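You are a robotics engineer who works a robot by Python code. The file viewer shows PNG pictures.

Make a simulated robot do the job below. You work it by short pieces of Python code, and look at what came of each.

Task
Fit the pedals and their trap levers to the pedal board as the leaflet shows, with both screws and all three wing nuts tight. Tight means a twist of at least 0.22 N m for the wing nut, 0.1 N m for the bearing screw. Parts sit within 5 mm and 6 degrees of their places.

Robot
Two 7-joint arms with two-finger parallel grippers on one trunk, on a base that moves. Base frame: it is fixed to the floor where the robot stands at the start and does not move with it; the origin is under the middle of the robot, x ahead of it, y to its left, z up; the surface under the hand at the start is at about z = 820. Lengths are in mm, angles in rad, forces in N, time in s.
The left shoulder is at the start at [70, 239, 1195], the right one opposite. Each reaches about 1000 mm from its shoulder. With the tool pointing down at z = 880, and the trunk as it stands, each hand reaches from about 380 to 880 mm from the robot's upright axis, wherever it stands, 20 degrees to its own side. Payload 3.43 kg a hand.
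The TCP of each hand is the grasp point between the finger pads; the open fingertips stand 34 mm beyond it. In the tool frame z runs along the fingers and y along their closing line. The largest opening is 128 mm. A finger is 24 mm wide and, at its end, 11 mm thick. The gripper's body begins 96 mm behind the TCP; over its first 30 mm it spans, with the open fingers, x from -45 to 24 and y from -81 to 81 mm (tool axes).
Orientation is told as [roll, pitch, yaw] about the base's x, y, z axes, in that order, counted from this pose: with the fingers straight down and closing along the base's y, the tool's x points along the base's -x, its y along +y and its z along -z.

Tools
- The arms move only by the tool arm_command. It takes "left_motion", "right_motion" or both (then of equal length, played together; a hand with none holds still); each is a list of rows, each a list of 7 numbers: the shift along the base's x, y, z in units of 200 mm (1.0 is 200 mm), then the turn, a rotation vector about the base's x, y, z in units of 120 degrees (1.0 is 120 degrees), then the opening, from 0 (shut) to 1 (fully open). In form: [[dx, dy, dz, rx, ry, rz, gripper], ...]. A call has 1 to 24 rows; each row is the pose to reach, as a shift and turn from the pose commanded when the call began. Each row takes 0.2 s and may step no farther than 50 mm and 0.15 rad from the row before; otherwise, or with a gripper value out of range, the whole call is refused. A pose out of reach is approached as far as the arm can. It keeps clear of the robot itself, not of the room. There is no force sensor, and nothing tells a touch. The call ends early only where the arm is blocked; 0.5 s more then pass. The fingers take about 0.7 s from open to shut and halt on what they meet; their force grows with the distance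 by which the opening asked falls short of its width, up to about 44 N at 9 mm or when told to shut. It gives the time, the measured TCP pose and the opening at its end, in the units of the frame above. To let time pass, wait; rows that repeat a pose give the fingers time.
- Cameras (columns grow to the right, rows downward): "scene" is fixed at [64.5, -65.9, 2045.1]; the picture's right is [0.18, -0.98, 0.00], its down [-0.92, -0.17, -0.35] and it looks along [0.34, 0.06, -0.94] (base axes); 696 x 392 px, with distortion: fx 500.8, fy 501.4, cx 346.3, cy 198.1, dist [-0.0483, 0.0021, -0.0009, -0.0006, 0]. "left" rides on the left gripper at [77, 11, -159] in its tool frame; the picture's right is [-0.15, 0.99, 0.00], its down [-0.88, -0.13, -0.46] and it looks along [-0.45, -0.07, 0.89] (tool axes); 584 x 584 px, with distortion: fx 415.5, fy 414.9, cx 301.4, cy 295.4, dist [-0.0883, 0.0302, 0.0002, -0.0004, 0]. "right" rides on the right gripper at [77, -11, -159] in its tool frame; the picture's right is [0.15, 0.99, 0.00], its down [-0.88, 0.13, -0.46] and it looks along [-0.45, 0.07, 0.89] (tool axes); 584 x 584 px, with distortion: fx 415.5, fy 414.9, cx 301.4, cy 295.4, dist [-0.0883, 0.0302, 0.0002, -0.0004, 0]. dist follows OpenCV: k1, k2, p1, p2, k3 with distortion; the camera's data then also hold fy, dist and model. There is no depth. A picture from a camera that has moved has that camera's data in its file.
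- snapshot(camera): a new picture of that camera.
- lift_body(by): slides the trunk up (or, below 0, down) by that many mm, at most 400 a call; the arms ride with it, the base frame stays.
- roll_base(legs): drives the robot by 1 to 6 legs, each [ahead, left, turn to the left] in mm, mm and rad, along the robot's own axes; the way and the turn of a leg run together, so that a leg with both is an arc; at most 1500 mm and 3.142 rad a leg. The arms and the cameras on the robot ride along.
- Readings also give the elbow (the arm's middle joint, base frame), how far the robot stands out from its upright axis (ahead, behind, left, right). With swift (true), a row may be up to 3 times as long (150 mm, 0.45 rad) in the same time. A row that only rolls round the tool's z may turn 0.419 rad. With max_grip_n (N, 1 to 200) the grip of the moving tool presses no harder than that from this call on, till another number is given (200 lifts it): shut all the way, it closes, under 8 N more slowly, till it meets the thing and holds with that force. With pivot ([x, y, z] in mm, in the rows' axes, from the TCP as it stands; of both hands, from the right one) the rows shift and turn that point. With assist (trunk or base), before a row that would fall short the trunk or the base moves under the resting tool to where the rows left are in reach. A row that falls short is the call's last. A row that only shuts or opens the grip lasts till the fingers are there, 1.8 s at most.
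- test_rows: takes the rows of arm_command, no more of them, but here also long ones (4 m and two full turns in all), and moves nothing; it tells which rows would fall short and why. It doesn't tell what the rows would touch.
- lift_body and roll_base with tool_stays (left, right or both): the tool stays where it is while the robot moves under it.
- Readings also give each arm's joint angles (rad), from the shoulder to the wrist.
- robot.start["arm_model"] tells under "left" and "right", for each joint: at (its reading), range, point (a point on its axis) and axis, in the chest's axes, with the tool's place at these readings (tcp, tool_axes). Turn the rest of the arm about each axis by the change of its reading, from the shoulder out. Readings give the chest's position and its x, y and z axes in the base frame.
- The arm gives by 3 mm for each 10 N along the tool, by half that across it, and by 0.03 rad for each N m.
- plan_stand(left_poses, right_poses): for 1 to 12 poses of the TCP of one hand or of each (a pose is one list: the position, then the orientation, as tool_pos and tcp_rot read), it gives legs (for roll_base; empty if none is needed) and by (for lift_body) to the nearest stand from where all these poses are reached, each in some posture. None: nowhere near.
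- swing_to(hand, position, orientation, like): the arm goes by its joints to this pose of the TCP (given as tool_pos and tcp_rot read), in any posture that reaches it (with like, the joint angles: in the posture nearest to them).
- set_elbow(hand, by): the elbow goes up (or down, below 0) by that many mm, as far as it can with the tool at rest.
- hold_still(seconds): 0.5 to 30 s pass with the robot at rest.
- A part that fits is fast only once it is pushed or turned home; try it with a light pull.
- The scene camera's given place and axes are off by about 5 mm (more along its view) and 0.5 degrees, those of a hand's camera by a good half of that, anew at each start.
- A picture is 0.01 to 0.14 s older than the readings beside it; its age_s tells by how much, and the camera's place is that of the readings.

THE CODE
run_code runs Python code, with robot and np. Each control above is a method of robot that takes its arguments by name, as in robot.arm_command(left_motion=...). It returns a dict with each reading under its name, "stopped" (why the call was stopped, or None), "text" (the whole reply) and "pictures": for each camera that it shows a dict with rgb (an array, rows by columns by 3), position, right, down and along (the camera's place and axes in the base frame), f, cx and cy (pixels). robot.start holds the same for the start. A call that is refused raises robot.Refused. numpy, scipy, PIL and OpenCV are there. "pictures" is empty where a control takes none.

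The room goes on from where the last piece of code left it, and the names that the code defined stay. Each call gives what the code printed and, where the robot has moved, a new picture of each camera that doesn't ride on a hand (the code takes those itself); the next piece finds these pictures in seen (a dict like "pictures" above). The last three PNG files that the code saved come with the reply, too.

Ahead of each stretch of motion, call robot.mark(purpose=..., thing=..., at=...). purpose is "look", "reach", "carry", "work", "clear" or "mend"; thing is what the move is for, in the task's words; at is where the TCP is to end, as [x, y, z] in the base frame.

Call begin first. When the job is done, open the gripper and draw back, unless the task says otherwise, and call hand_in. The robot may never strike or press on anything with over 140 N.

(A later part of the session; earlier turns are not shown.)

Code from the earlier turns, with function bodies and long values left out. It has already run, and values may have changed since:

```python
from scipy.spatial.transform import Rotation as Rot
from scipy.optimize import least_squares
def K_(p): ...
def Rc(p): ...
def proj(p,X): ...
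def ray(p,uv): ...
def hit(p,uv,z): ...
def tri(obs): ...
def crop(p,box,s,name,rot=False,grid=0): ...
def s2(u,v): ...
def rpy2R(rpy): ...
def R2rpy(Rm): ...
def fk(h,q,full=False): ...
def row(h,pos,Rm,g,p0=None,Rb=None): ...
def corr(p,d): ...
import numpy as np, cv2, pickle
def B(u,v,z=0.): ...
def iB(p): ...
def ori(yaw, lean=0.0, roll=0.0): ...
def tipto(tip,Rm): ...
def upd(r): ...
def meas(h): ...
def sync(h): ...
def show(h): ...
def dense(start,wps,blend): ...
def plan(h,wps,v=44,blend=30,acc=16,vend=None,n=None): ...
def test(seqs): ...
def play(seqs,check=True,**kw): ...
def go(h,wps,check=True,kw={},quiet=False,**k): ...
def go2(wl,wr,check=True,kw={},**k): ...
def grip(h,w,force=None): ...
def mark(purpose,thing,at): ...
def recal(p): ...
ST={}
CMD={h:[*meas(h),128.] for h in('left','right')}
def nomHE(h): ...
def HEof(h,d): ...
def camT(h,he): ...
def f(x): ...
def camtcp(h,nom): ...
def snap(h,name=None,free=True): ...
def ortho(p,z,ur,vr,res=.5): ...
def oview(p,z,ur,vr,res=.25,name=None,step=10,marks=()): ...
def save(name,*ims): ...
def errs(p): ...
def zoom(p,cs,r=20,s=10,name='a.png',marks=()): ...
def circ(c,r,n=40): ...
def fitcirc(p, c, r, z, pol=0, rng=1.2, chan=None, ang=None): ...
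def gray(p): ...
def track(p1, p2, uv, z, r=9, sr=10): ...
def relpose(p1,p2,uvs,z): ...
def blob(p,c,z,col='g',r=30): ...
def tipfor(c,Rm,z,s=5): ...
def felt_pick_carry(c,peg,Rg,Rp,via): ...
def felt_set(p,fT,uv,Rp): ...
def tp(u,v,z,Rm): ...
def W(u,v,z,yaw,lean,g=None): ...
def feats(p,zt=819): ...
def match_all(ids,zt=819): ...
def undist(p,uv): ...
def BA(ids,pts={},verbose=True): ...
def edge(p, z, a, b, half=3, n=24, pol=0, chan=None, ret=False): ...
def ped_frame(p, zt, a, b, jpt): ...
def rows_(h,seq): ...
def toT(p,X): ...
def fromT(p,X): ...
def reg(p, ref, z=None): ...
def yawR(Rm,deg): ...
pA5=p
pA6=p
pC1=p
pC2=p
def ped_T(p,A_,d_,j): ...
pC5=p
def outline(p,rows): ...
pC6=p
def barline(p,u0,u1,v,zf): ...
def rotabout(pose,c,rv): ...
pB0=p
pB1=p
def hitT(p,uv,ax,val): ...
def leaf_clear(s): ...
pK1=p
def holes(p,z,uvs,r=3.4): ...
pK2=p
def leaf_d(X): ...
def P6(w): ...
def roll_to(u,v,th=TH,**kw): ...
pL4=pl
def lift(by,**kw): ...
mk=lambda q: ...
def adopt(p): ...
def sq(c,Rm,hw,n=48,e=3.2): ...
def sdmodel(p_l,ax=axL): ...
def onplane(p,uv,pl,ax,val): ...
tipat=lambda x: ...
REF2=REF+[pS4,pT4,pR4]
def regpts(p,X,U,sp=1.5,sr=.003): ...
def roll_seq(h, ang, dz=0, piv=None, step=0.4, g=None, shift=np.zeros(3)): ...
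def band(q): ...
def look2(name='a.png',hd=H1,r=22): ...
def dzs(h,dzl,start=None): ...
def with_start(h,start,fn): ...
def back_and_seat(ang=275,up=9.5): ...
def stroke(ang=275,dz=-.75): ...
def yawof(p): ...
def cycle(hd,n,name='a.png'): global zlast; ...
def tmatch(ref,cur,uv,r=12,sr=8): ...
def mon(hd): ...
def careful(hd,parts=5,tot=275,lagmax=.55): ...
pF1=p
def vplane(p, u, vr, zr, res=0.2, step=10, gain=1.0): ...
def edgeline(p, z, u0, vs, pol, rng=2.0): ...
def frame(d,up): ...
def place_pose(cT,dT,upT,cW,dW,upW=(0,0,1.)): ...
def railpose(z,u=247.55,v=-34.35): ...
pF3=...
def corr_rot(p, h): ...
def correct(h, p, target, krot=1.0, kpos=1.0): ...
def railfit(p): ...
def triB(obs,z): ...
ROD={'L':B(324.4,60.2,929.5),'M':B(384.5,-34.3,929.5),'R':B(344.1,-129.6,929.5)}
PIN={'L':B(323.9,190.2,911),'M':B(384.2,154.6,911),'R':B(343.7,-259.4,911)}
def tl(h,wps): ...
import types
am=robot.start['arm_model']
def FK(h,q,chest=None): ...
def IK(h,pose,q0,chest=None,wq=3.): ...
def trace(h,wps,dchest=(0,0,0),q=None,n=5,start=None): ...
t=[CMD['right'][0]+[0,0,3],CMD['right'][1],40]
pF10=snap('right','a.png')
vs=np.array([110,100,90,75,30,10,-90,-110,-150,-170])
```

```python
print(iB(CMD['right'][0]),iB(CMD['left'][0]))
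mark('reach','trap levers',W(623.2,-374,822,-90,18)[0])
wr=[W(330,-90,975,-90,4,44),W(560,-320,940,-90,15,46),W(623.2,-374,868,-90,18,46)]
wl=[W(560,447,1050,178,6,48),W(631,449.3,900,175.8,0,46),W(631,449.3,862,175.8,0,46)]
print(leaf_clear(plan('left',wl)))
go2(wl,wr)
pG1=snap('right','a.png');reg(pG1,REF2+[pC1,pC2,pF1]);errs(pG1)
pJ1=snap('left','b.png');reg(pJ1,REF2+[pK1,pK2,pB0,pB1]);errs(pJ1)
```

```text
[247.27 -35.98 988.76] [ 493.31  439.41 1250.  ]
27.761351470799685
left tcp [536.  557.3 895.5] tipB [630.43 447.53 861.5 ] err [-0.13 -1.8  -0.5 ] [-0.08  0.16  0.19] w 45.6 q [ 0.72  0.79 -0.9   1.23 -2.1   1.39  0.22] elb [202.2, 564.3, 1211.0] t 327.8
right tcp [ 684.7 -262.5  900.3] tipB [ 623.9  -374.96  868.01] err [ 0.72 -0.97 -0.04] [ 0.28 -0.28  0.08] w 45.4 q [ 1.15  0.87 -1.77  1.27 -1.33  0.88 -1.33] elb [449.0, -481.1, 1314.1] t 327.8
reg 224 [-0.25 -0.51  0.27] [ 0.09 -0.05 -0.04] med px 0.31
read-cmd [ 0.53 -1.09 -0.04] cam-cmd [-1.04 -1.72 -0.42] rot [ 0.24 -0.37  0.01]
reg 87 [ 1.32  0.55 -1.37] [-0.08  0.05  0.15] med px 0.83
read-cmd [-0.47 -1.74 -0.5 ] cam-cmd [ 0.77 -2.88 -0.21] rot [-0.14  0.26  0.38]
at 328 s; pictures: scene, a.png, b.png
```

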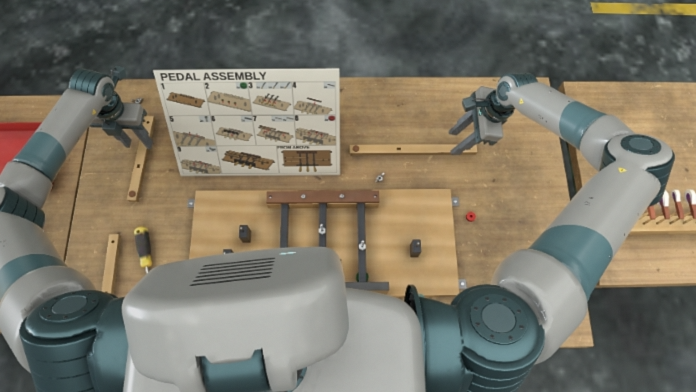

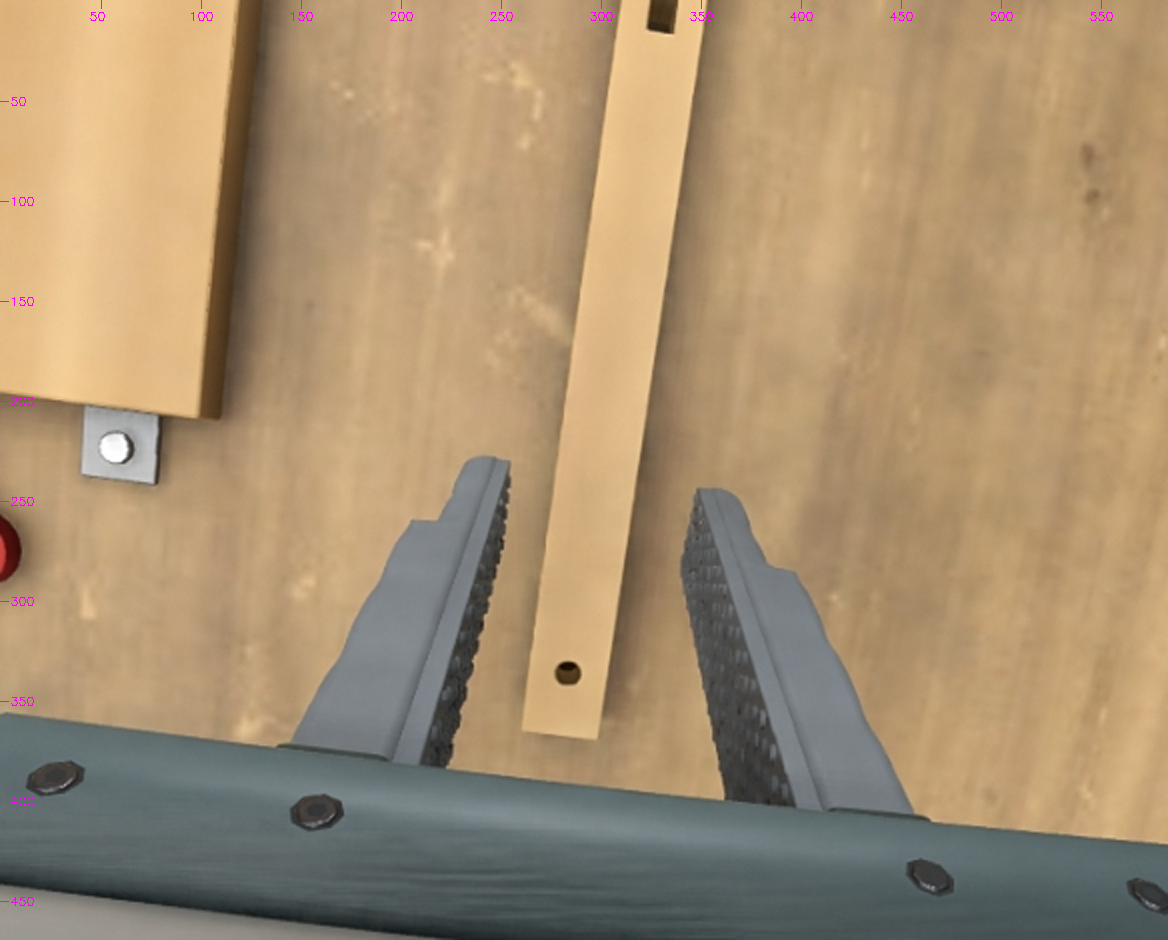

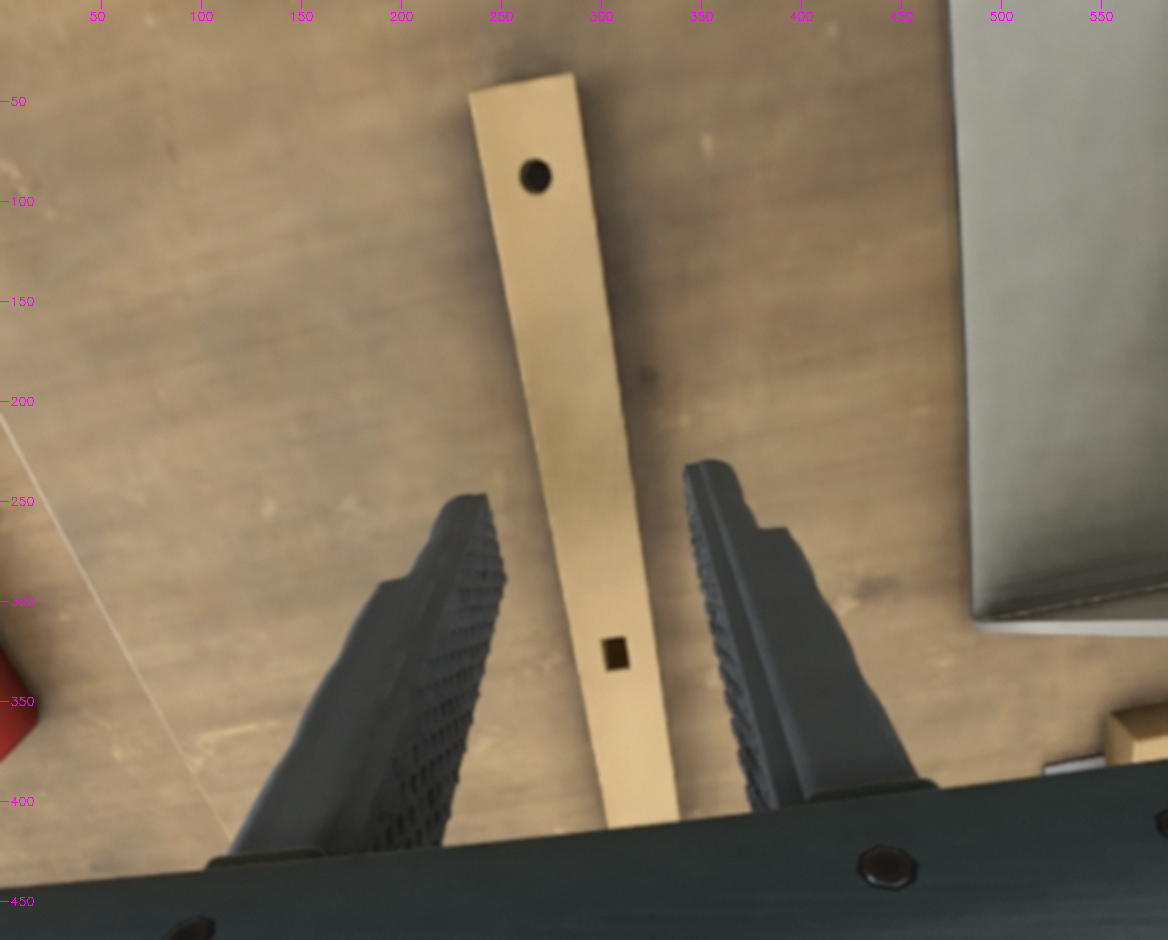

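```python
def darkblob(p,uv,z,r=16):
    # centre of a dark opening on a level face at height z: half-level outline, area centre on that plane
    c=hit(p,uv,z);g=np.arange(-r,r,.1)*.6;U,V=np.meshgrid(g,g)
    X=c+np.c_[U.ravel(),V.ravel(),0*U.ravel()];q=proj(p,X).reshape(*U.shape,2).astype('f4')
    im=cv2.remap(p['rgb'].astype('f4').mean(2),q[...,0],q[...,1],cv2.INTER_CUBIC)
    hi=np.percentile(im,70);lo=np.percentile(im,4);m=(im<lo+.55*(hi-lo)).astype('u1')
    n,lab,stt,cen=cv2.connectedComponentsWithStats(m);k=min([i for i in range(1,n) if stt[i,4]>1500],key=lambda i:np.linalg.norm(cen[i]-len(g)/2))
    cs,_=cv2.findContours((lab==k).astype('u1'),cv2.RETR_EXTERNAL,cv2.CHAIN_APPROX_NONE);hull=cv2.convexHull(cs[0]);M=cv2.moments(hull)
    return c+[np.interp(M['m10']/M['m00'],np.arange(len(g)),g),np.interp(M['m01']/M['m00'],np.arange(len(g)),g),0],M['m00']*.06**2
hG,a=darkblob(pG1,(283,335),834);print(iB(hG),a)
save('a.png',oview(pG1,834,(600,645),(-450,-215),res=.15,step=5))
hJ,a=darkblob(pJ1,(267,87),834);sJ,b=darkblob(pJ1,(307,326),834);print(iB(hJ),a,iB(sJ),b,np.linalg.norm(hJ-sJ),np.degrees(np.arctan2(*iB(hJ-sJ)[[1,0]])))
print(iB(fromT(pG1,[0,0,34])),iB(fromT(pJ1,[0,0,34])),yawof(pG1),yawof(pJ1))
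```

```text
[ 622.62 -425.12  834.  ] 47.1042
[709.19 444.65 834.  ] 44.0298 [579.88 453.29 834.  ] 78.51599999999999 129.59323418393876 -3.8221047710453147
[ 622.98 -375.31  868.16] [632.26 448.22 860.4 ] -89.86862023411756 176.18424513519935
at 328 s; pictures: a.png
```

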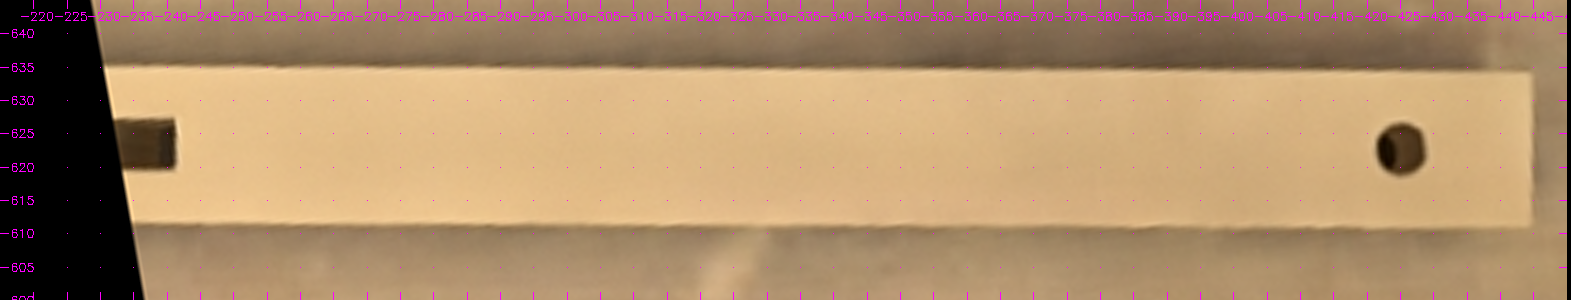

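```python
adopt(pG1);adopt(pJ1)
go2([W(630,449.9,820.5,176.0,0,40)],[W(623.0,-375,822.5,-90.2,18,40)],v=26)
play({h:[[CMD[h][0],CMD[h][1],0]] for h in('left','right')})
show('left');show('right')
pG2=snap('right','a.png',free=False);reg(pG2,REF2+[pG1,pC1,pC2,pF1]);errs(pG2)
pJ2=snap('left','b.png',free=False);reg(pJ2,[pJ1]);errs(pJ2)
print(iB(fromT(pG2,[0,0,34])),iB(fromT(pJ2,[0,0,34])),yawof(pG2),yawof(pJ2))
```

```text
left tcp [534.  559.2 855.7] tipB [628.81 449.7  821.7 ] err [-1.04 -0.3   1.2 ] [-0.19  0.15 -0.01] w 39.9 q [ 0.7   0.74 -0.91  1.12 -2.12  1.31  0.17] elb [210.4, 551.1, 1199.6] t 329.3
right tcp [ 684.8 -261.3  856.2] tipB [ 624.19 -373.8   823.9 ] err [0.87 1.26 1.36] [ 0.24 -0.07 -0.23] w 39.7 q [ 1.07  0.81 -1.74  1.14 -1.3   0.85 -1.4 ] elb [448.5, -459.5, 1278.8] t 329.3
left tcp [534.  559.4 855.6] tipB [628.86 449.97 821.6 ] err [-1.04 -0.1   1.1 ] [-0.08  0.16  0.1 ] w 22.8 q [ 0.7   0.74 -0.91  1.12 -2.12  1.31  0.17] elb [210.4, 551.1, 1199.6] t 329.9
right tcp [ 685.2 -261.3  856.1] tipB [ 624.53 -373.81  823.83] err [1.27 1.26 1.26] [ 0.33  0.06 -0.25] w 23.3 q [ 1.07  0.8  -1.74  1.14 -1.3   0.85 -1.41] elb [450.5, -457.2, 1281.2] t 329.9
reg 212 [ 0.47 -0.14 -0.18] [ 0.08 -0.   -0.02] med px 0.33
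read-cmd [1.48 1.   1.26] cam-cmd [-1.57  0.86 -0.48] rot [ 0.39  0.02 -0.31]
reg 35 [ 1.62  0.25 -0.65] [-0.08  0.01  0.06] med px 0.34
read-cmd [-1.04  0.09  1.1 ] cam-cmd [-0.73 -0.71  1.08] rot [-0.17  0.22  0.12]
[ 623.48 -373.99  822.78] [630.6  449.74 820.95] -90.51486047184034 176.11693117254325
at 330 s; pictures: scene, a.png, b.png
```

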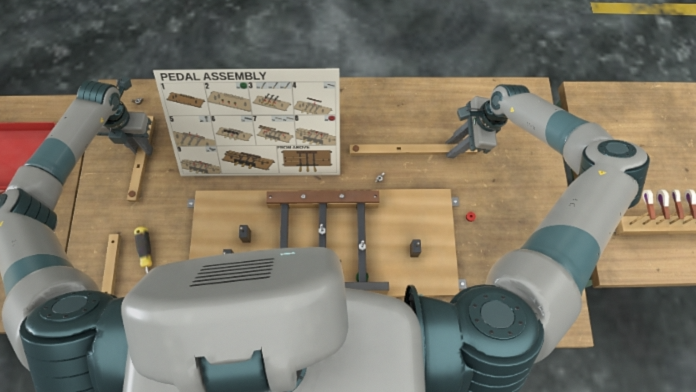

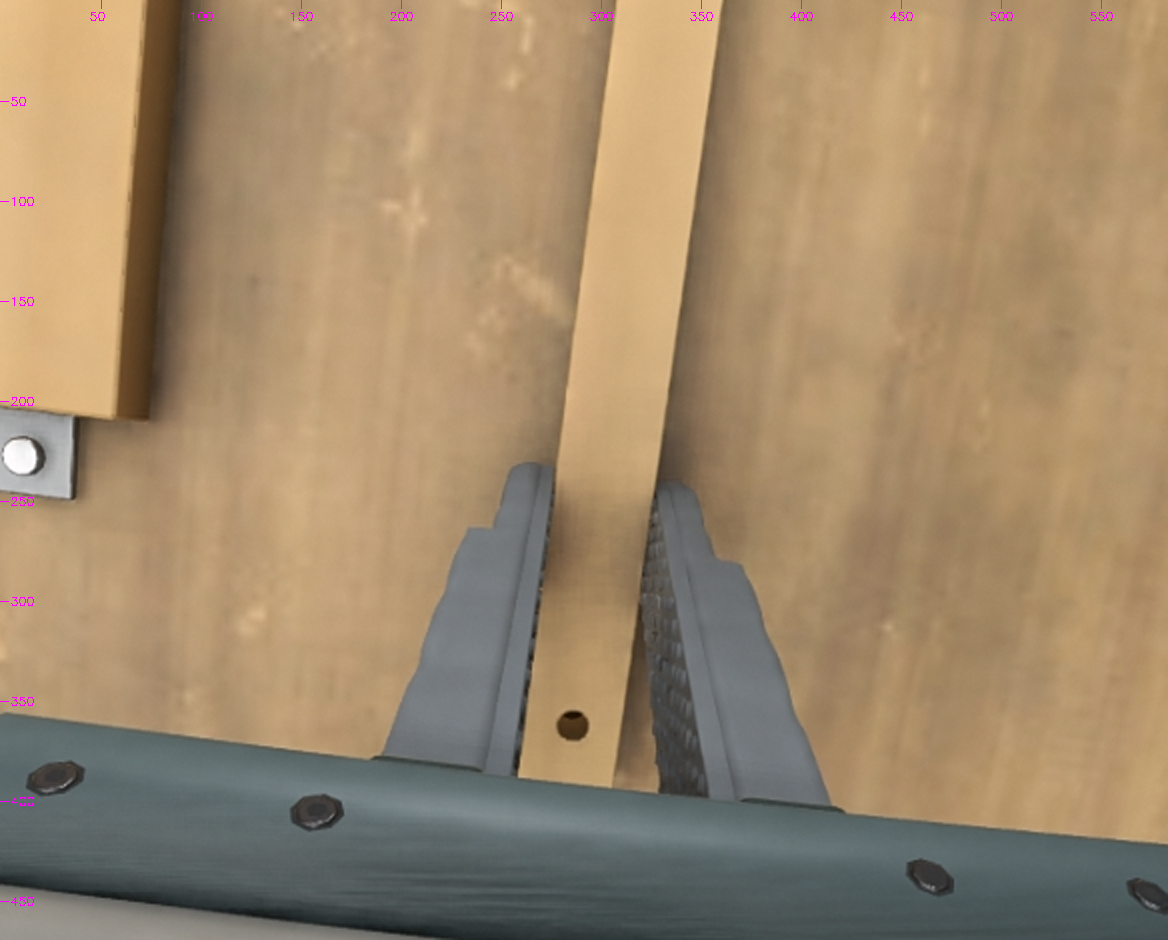

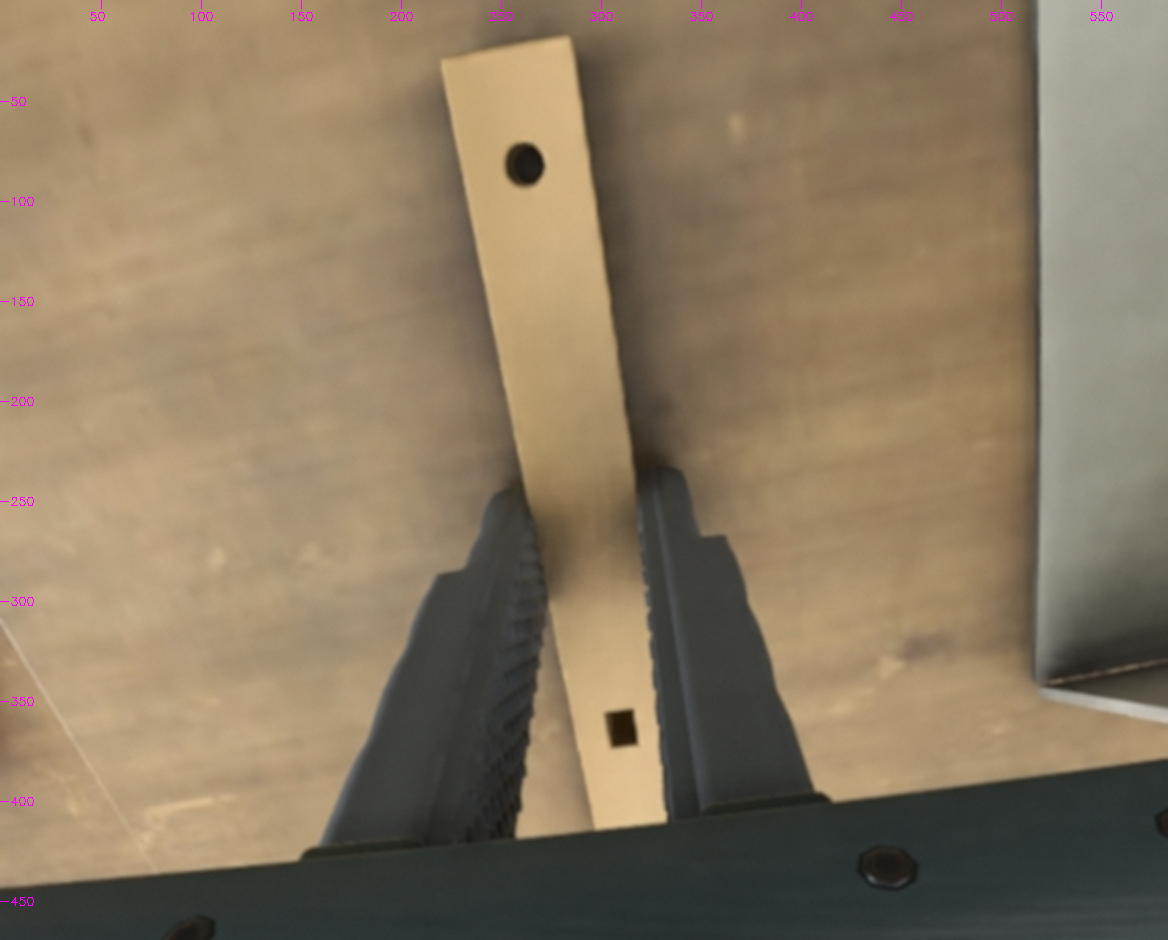

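```python
def edgeline2(p,z,c,d,ss,off,pol,rng=1.8):
    # side offset of an edge that runs along d from c
    n=np.array([-d[1],d[0],0]);out=[]
    for s_ in ss:
        t=np.linspace(off-rng,off+rng,61);X=np.array([[c+d*(s_+k)+n*x for x in t] for k in np.linspace(-4,4,9)]).reshape(-1,3);X[:,2]=z
        uv=proj(p,X).reshape(9,61,2).astype('f4');sm=cv2.remap(p['rgb'].astype('f4'),uv[...,0],uv[...,1],cv2.INTER_CUBIC).mean((0,2))
        g=np.abs(sm[8:]-sm[:-8]);g=np.clip(g-.6*g.max(),0,None);out.append((t[4:-4]*g).sum()/g.sum())
    return np.array(out)
hG,a=darkblob(pG2,(286,362),834);print(iB(hG),a)
d=B(0.004,1,0);ss=np.array([75,90,105,120,135,150]);e1=edgeline2(pG2,834,hG,d,ss,12,0);e2=edgeline2(pG2,834,hG,d,ss,-12,0);print(e1,e2)
k=np.polyfit(ss,(e1+e2)/2,1);print(k)
n=np.array([-d[1],d[0],0]);sG=hG+d*190+n*((e1+e2).mean()/2*190/ss.mean());print(iB(sG))
LEV={}
def lev_rec(h,p,hole,slot):
    dz=np.array([0,0,18.]);LEV[h]=dict(c=toT(p,hole-dz),d=(slot-hole)@p['tR']/np.linalg.norm(slot-hole),up=np.array([0,0,1.])@p['tR'],L=np.linalg.norm(slot-hole),p=p);print(LEV[h]['c'],LEV[h]['d'],LEV[h]['L'])
lev_rec('right',pG2,hG,sG)
hJ,a=darkblob(pJ2,(262,82),834);sJ,b=darkblob(pJ2,(310,364),834);print(iB(hJ),a,iB(sJ),b);lev_rec('left',pJ2,hJ,sJ)
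def levpose(h,k,z,du=0,dv=0):
    L=LEV[h];d=PIN[k]-ROD[k];d[2]=0;return place_pose(L['c'],L['d'],L['up'],np.r_[ROD[k][:2],z]+B(du,dv,0),d)
def levrep(h,k,p):
    L=LEV[h];c=fromT(p,L['c']);s_=fromT(p,L['c']+L['L']*L['d']);print('hole-rod',iB(c-ROD[k]),'slot-pin',iB(s_-PIN[k]))
mark('carry','long trap lever',levpose('right','M',886)[0])
adopt(pG2)
wr=[W(615,-378,880,-90.3,18),W(520,-370,960,-90.3,18),levpose('right','M',962,30,-130),levpose('right','M',957),levpose('right','M',936)]
s=plan('right',wr,v=40,blend=22);print(len(s),test({'right':s}))
L=LEV['right'];print(np.array([np.r_[iB(x[0]+x[1]@L['c']),iB(x[0]+x[1]@(L['c']+322*L['d']))] for x in s]).round(0))
```

```text
[ 623.47 -425.2   834.  ] 49.86
[11.78 11.86 11.85 11.88 11.87 11.94] [-11.69 -11.68 -11.68 -11.61 -11.62 -11.59]
[ 0.   -0.06]
[ 624.04 -235.2   834.  ]
[-50.73   0.44  24.28] [ 0.95 -0.01  0.32] 190.00161113179797
[709.28 444.87 834.  ] 44.4564 [579.93 453.56 834.  ] 78.7428
[78.84 -0.49 38.65] [-1.  0.  0.] 129.64087871939657
17 every row is in reach
[[ 621. -427.  832.  621. -105.  830.]
 [ 616. -428.  863.  615. -106.  861.]
 [ 591. -427.  894.  591. -105.  891.]
 [ 561. -425.  919.  561. -103.  917.]
 [ 531. -421.  944.  531.  -99.  942.]
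 [ 508. -393.  954.  508.  -71.  953.]
 [ 493. -356.  956.  493.  -34.  954.]
 [ 478. -319.  957.  478.    3.  956.]
 [ 463. -283.  958.  463.   39.  957.]
 [ 448. -246.  959.  448.   76.  959.]
 [ 433. -209.  961.  433.  113.  960.]
 [ 418. -173.  962.  418.  149.  962.]
 [ 408. -134.  961.  407.  188.  961.]
 [ 399.  -96.  959.  398.  226.  959.]
 [ 390.  -57.  958.  389.  265.  958.]
 [ 385.  -34.  947.  384.  288.  947.]
 [ 384.  -34.  936.  384.  288.  936.]]
at 330 s; pictures: scene
```

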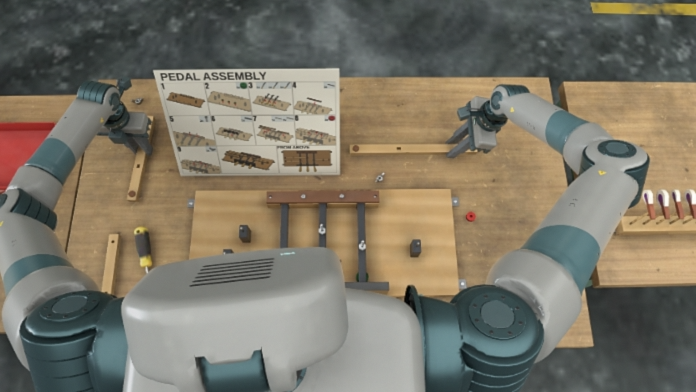

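```python
play({'right':s})
pG3=snap('right','a.png');reg(pG3,REF2+[pF3,pF10,pA5,pC5]);errs(pG3);levrep('right','M',pG3)
def inhand(p,p0):
    q=dict(p0);q['rgb']=p['rgb'];return q
q=inhand(pG3,pG2);print(iB(darkblob(q,(286,362),834)[0]-hG));e1=edgeline2(q,834,hG,d,ss,12,0);e2=edgeline2(q,834,hG,d,ss,-12,0);print(e1,e2)
zoom(pG3,[(286,362)],r=25,s=14,name='b.png',marks=[proj(pG3,ROD['M'])[0]])
```

```text
reg 84 [1.31 0.43 0.23] [-0.08 -0.12  0.05] med px 0.19
read-cmd [-0.66 -0.01  0.75] cam-cmd [-1.56 -0.1  -0.8 ] rot [ 0.14 -0.05  0.22]
hole-rod [0.76 0.49 6.62] slot-pin [ 0.03  1.58 25.58]
[-0.04 -0.31  0.  ]
[11.83 11.81 11.58 11.6  11.8  11.91] [-11.68 -11.76 -11.49 -11.46 -11.47 -11.45]
at 335 s; pictures: scene, a.png, b.png
```

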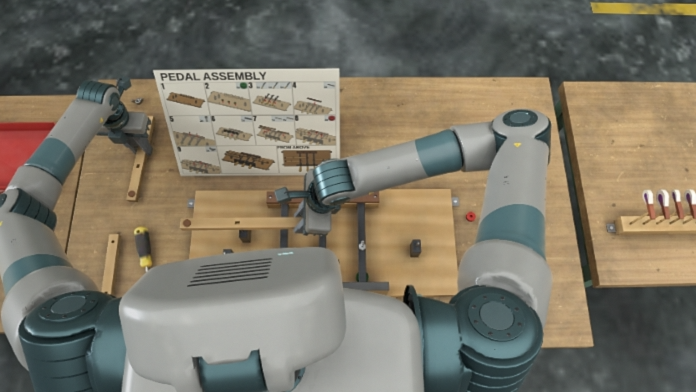

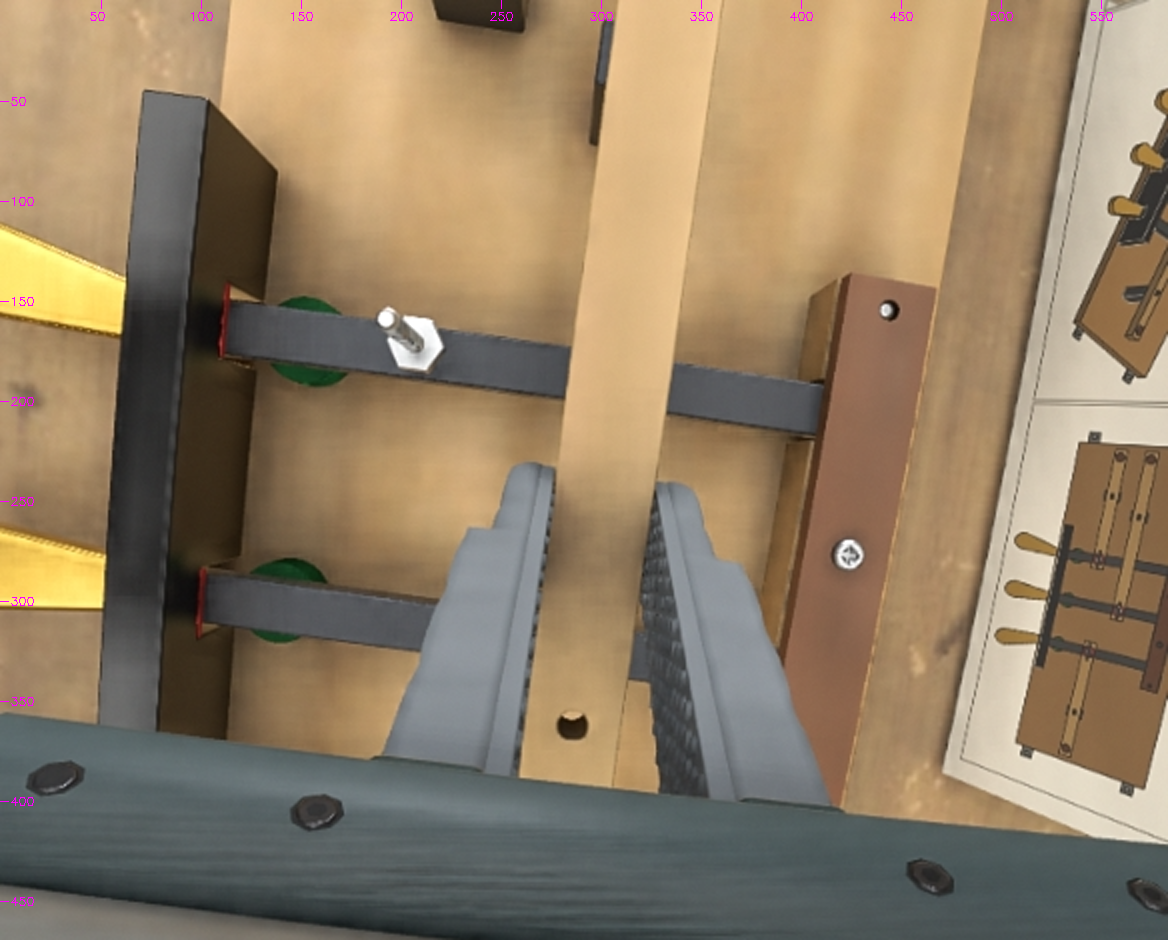

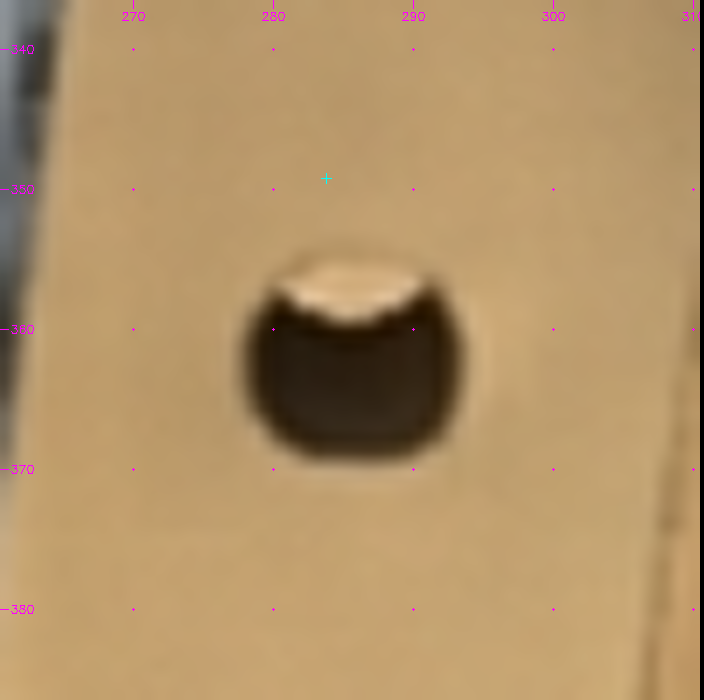

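```python
save('b.png',oview(pG3,929.5,(312,336),(48,72),res=.05,step=2),oview(pG3,886,(360,410),(130,180),res=.1,step=5))
t=correct('right',pG3,levpose('right','M',933),krot=.6,kpos=1)
t[0]=t[0]+B(0.3,0,0)
mark('work','long trap lever',levpose('right','M',886)[0])
play({'right':[t]+dzs('right',[-4,-10,-15,-18],start=t)})
pG4=snap('right','a.png');reg(pG4,REF2+[pF3,pF10,pA5,pC5]);errs(pG4);levrep('right','M',pG4)
q=inhand(pG4,pG2);e1=edgeline2(q,834,hG,d,ss,12,0);e2=edgeline2(q,834,hG,d,ss,-12,0);print(e1,e2)
```

```text
reg 28 [1.16 0.2  0.02] [-0.03  0.08  0.01] med px 0.22
read-cmd [ 1.12  0.17 -0.32] cam-cmd [ 2.07  1.6  -1.61] rot [ 0.06  0.05 -0.13]
hole-rod [  0.97   0.35 -15.34] slot-pin [1.84 1.45 3.09]
[11.77 11.88 11.73 11.68 11.78 11.93] [-11.69 -11.81 -11.62 -11.51 -11.51 -11.57]
at 336 s; pictures: scene, b.png, a.png
```

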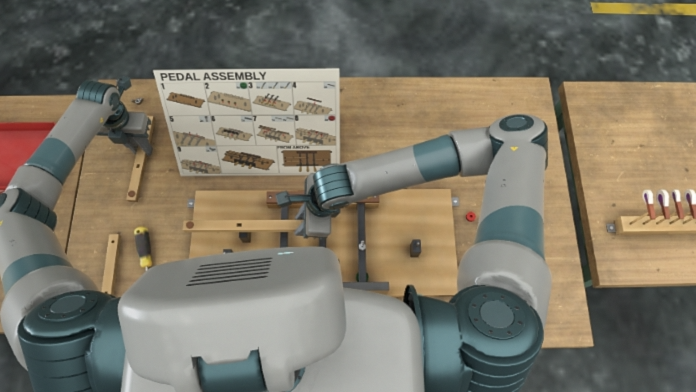

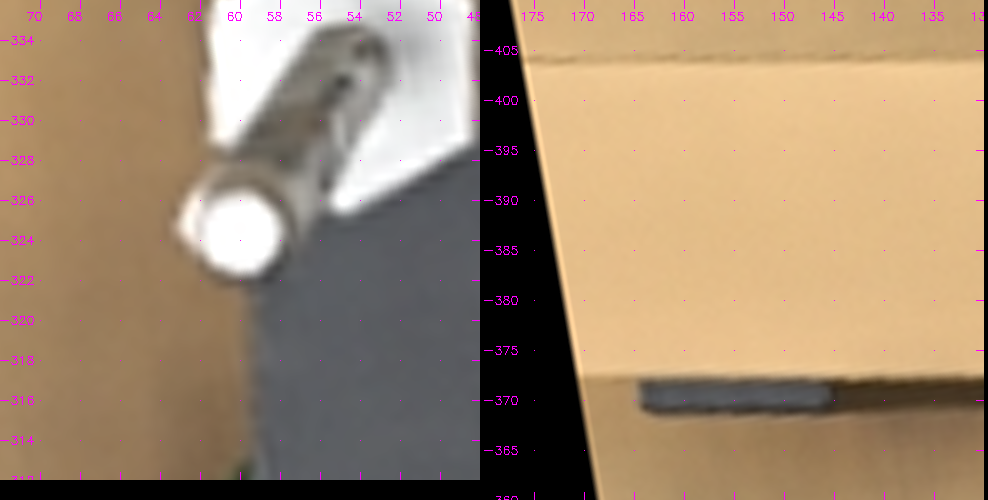

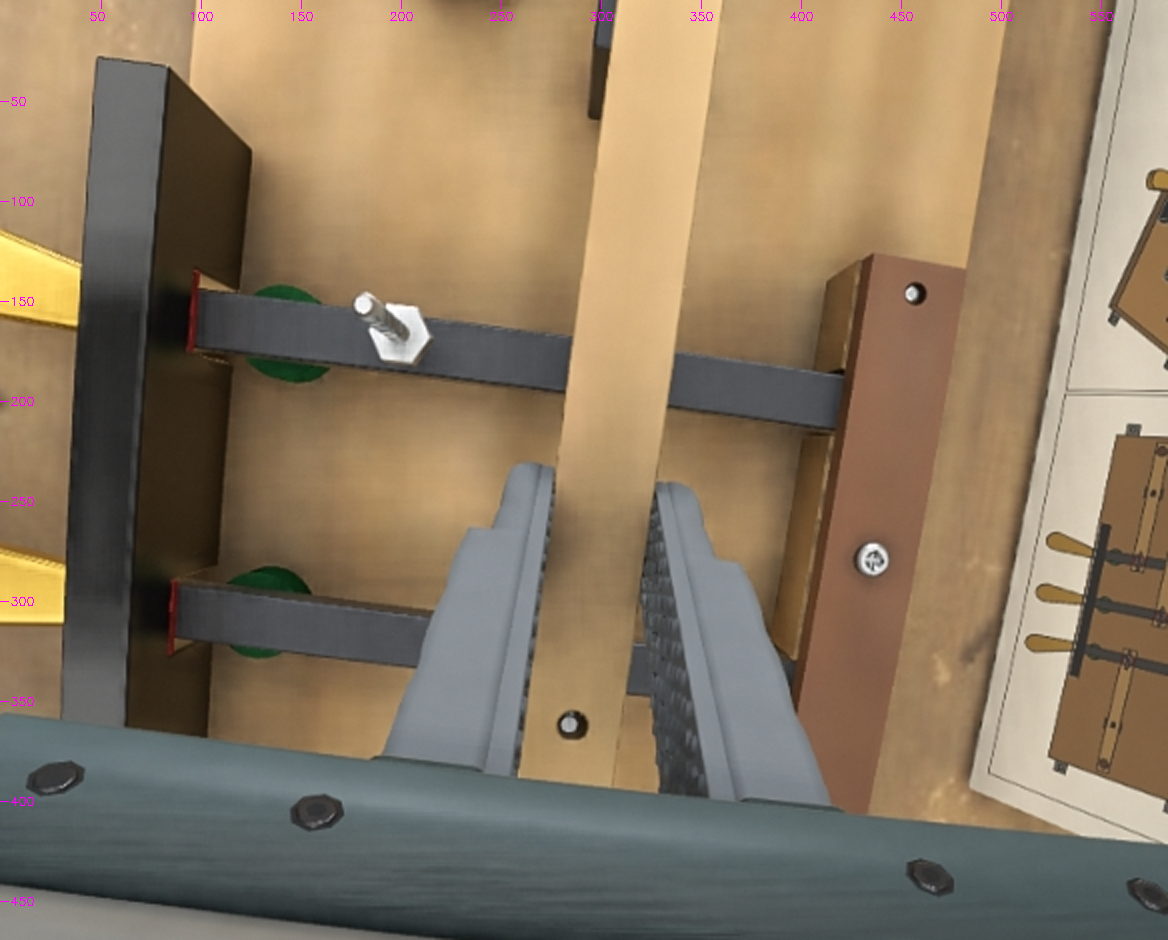

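```python
t=correct('right',pG4,levpose('right','M',913.5),krot=.8)
print(iB(t[0]-CMD['right'][0]),iB(np.degrees(Rot.from_matrix(t[1]@CMD['right'][1].T).as_rotvec())))
play({'right':[t]+dzs('right',[-2,-6,-13,-21,-27,-29],start=t)})
pG5=snap('right','a.png',free=False);reg(pG5,REF2+[pG3,pG4,pF10,pA5,pC5]);errs(pG5);levrep('right','M',pG5)
q=inhand(pG5,pG2);e1=edgeline2(q,834,hG,d,ss,12,0);e2=edgeline2(q,834,hG,d,ss,-12,0);print(e1,e2)
```

```text
[-1.21 -0.36 -0.65] [ 0.02 -0.07  0.21]
reg 33 [ 0.54 -0.16 -0.07] [-0.02 -0.01  0.02] med px 0.18
read-cmd [-0.24 -0.49  1.77] cam-cmd [-0.78 -0.16  1.89] rot [ 0.04  0.01 -0.31]
hole-rod [ -1.27  -0.7  -43.24] slot-pin [ -0.52   0.4  -24.83]
[11.74 11.8  11.7  11.67 11.73 11.8 ] [-11.67 -11.89 -11.69 -11.54 -11.54 -11.64]
at 338 s; pictures: scene, a.png
```

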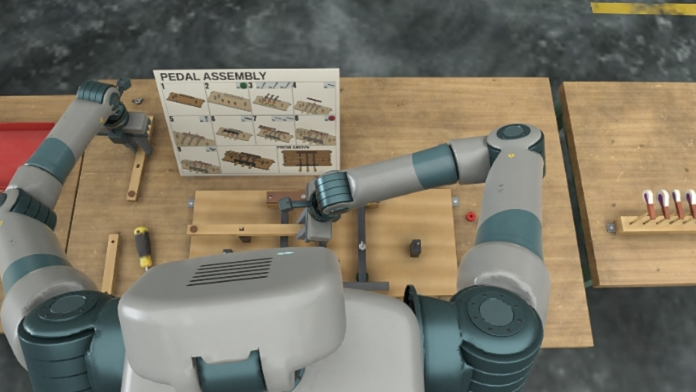

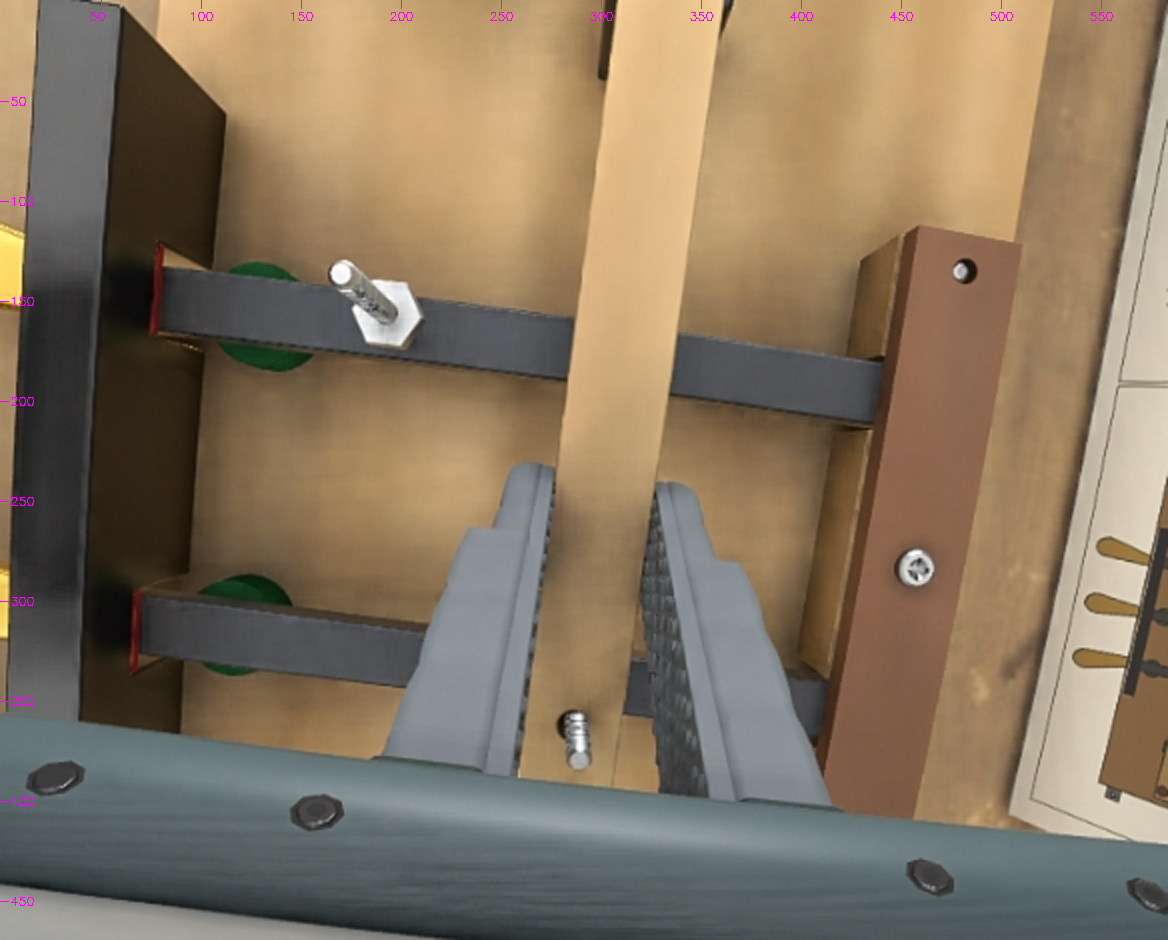

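```python
mark('clear','long trap lever',W(384,10,955,-90,18)[0])
play({'right':[[CMD['right'][0]+[0,0,1],CMD['right'][1],40]]})
adopt(pJ2)
WAS1=B(435.5,-413.3,823.5)
R1=ori(-90,23)
wr=[W(384,15,958,-90,18,42),W(400,-150,965,-90,20,42),W(435,-400,910,-90,23,42),[tipfor(WAS1,R1,846),R1,42]]
wl=[W(622,450,880,176,0),W(500,440,965,160,0),W(370,280,968,112,0),levpose('left','L',957),levpose('left','L',936)]
sl=plan('left',wl,v=40,blend=25);sr=plan('right',wr,v=40,blend=20);print(len(sl),len(sr))
sr=sr+[sr[-1]]*(len(sl)-len(sr))
print(test({'left':sl,'right':sr}),leaf_clear(sl))
L=LEV['left'];print(np.array([np.r_[iB(x[0]+x[1]@(L['c']-20*L['d'])),iB(x[0]+x[1]@(L['c']+225*L['d'])),iB(y[0])] for x,y in zip(sl,sr)]).round(0))
```

```text
18 16
every row is in reach 24.519253722622317
[[ 727.  443.  832.  483.  460.  831.  383.    6.  940.]
 [ 721.  443.  863.  477.  461.  862.  384.    5.  971.]
 [ 696.  436.  892.  453.  467.  892.  386.  -21.  991.]
 [ 662.  426.  915.  422.  475.  914.  390.  -60.  993.]
 [ 628.  416.  937.  392.  483.  937.  394.  -98.  994.]
 [ 593.  401.  958.  364.  488.  957.  398. -136.  996.]
 [ 567.  369.  961.  350.  483.  960.  402. -174.  994.]
 [ 542.  336.  961.  340.  475.  960.  407. -212.  986.]
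 [ 517.  304.  962.  333.  466.  961.  412. -249.  978.]
 [ 490.  273.  962.  326.  455.  961.  417. -286.  969.]
 [ 462.  242.  963.  322.  443.  962.  423. -324.  961.]
 [ 434.  213.  963.  318.  429.  962.  428. -361.  953.]
 [ 405.  181.  963.  316.  409.  962.  433. -398.  944.]
 [ 382.  141.  961.  318.  377.  961.  435. -417.  914.]
 [ 360.  101.  960.  320.  343.  959.  435. -420.  888.]
 [ 338.   63.  958.  322.  307.  958.  436. -422.  877.]
 [ 325.   40.  947.  324.  285.  947.  436. -422.  877.]
 [ 324.   40.  936.  324.  285.  936.  436. -422.  877.]]
at 338 s; pictures: scene
```

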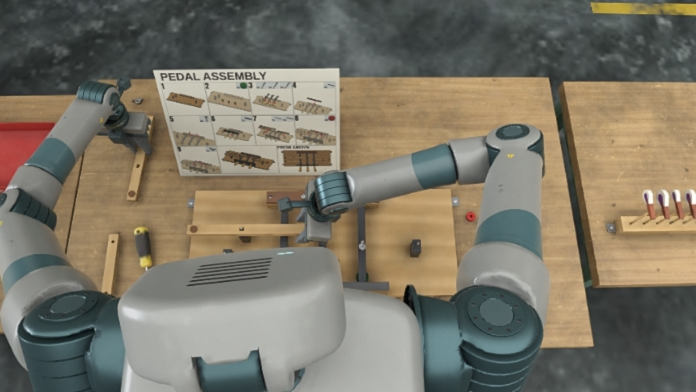

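```python
mark('carry','short trap lever',levpose('left','L',886)[0])
play({'left':sl,'right':sr})
pJ3=snap('left','a.png');reg(pJ3,REF2+[pG3,pG4,pF10,pA5,pL4]);errs(pJ3);levrep('left','L',pJ3)
q=inhand(pJ3,pJ2)
zoom(pJ3,[(262,82),(310,364)],r=25,s=14,name='b.png',marks=[proj(pJ3,ROD['L'])[0],proj(pJ3,PIN['L'])[0],proj(pJ2,hJ)[0],proj(pJ2,sJ)[0]])
```

```text
reg 157 [-0.85 -1.08 -0.42] [-0.05  0.   -0.02] med px 0.17
read-cmd [-1.64  2.1  -0.05] cam-cmd [-2.52  0.75  0.12] rot [-0.2  -0.05 -0.16]
hole-rod [-2.42 -0.26  6.38] slot-pin [-2.05 -0.62 24.43]
at 343 s; pictures: scene, a.png, b.png
```

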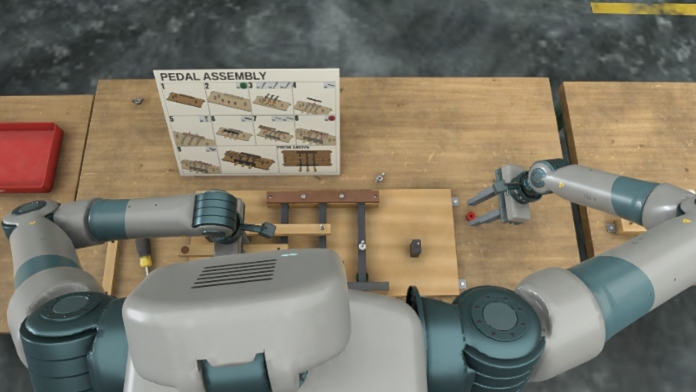

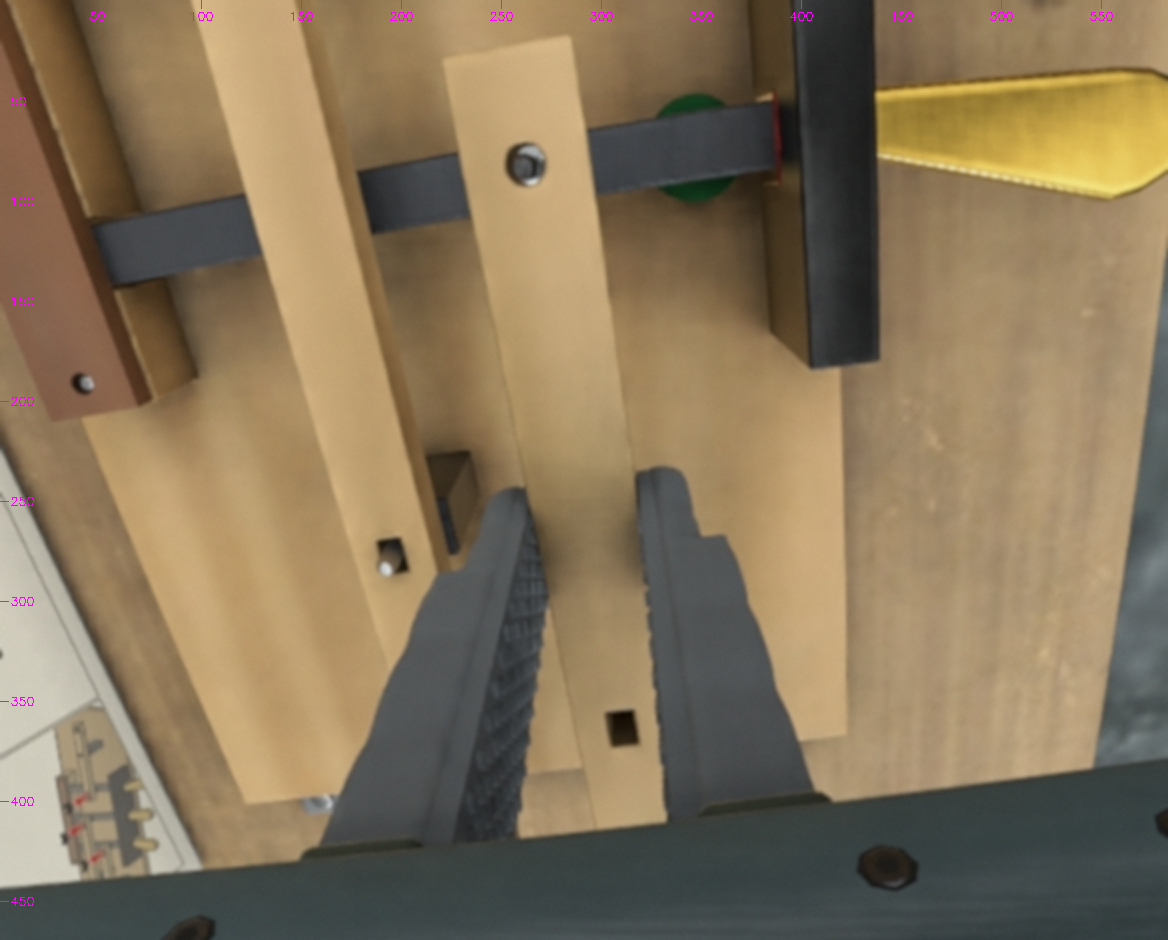

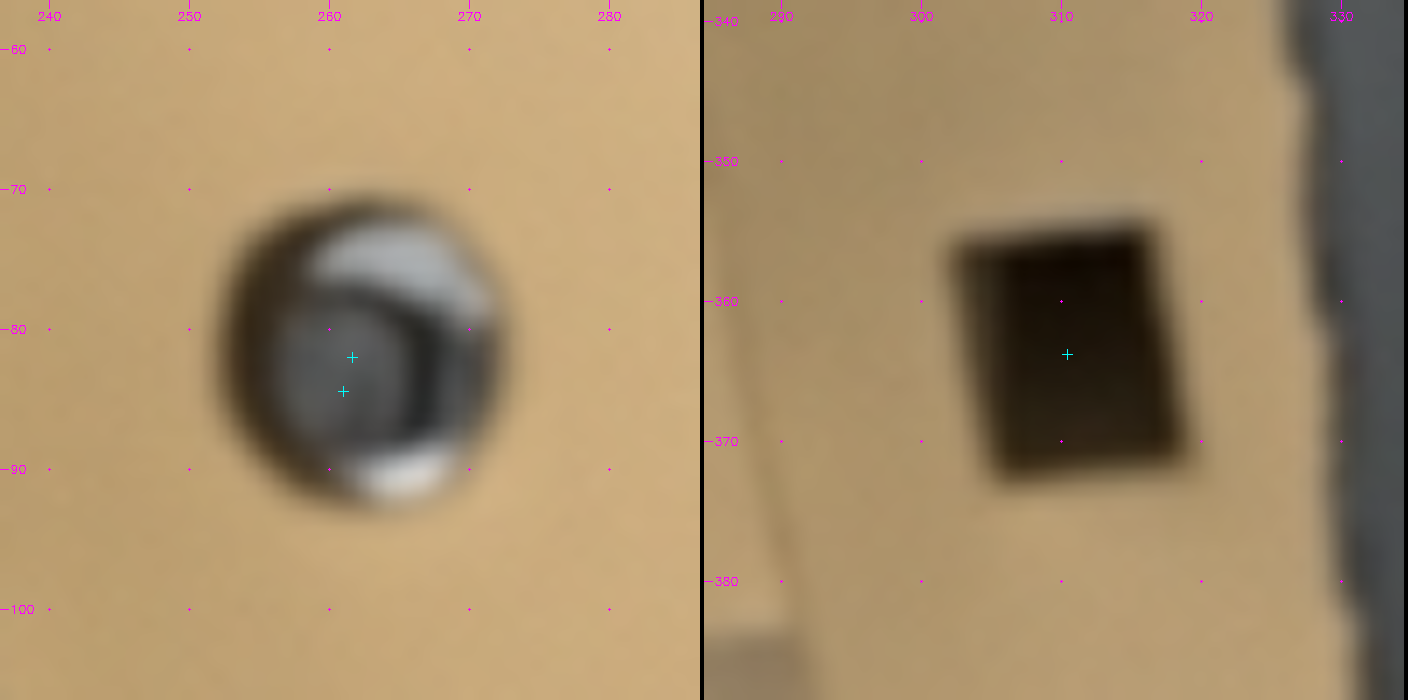

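```python
t=correct('left',pJ3,levpose('left','L',933.5,-0.2,-0.1),krot=.6)
mark('work','short trap lever',levpose('left','L',886)[0])
play({'left':[t]+dzs('left',[-1.5,-5,-11,-16,-19],start=t)})
pJ4=snap('left','a.png');reg(pJ4,REF2+[pG3,pG4,pF10,pA5,pL4]);errs(pJ4);levrep('left','L',pJ4)
zoom(pJ4,[(262,82),(310,364)],r=25,s=14,name='b.png',marks=[proj(pJ4,ROD['L'])[0],proj(pJ4,PIN['L'])[0],proj(pJ2,hJ)[0],proj(pJ2,sJ)[0]])
```

```text
reg 134 [-0.25 -1.01 -0.63] [-0.02  0.02 -0.01] med px 0.17
read-cmd [-0.62 -0.31  0.14] cam-cmd [-1.33 -0.01  0.06] rot [0.15 0.02 0.2 ]
hole-rod [  0.13   0.04 -15.52] slot-pin [-0.55 -0.32  3.59]
at 345 s; pictures: scene, a.png, b.png
```

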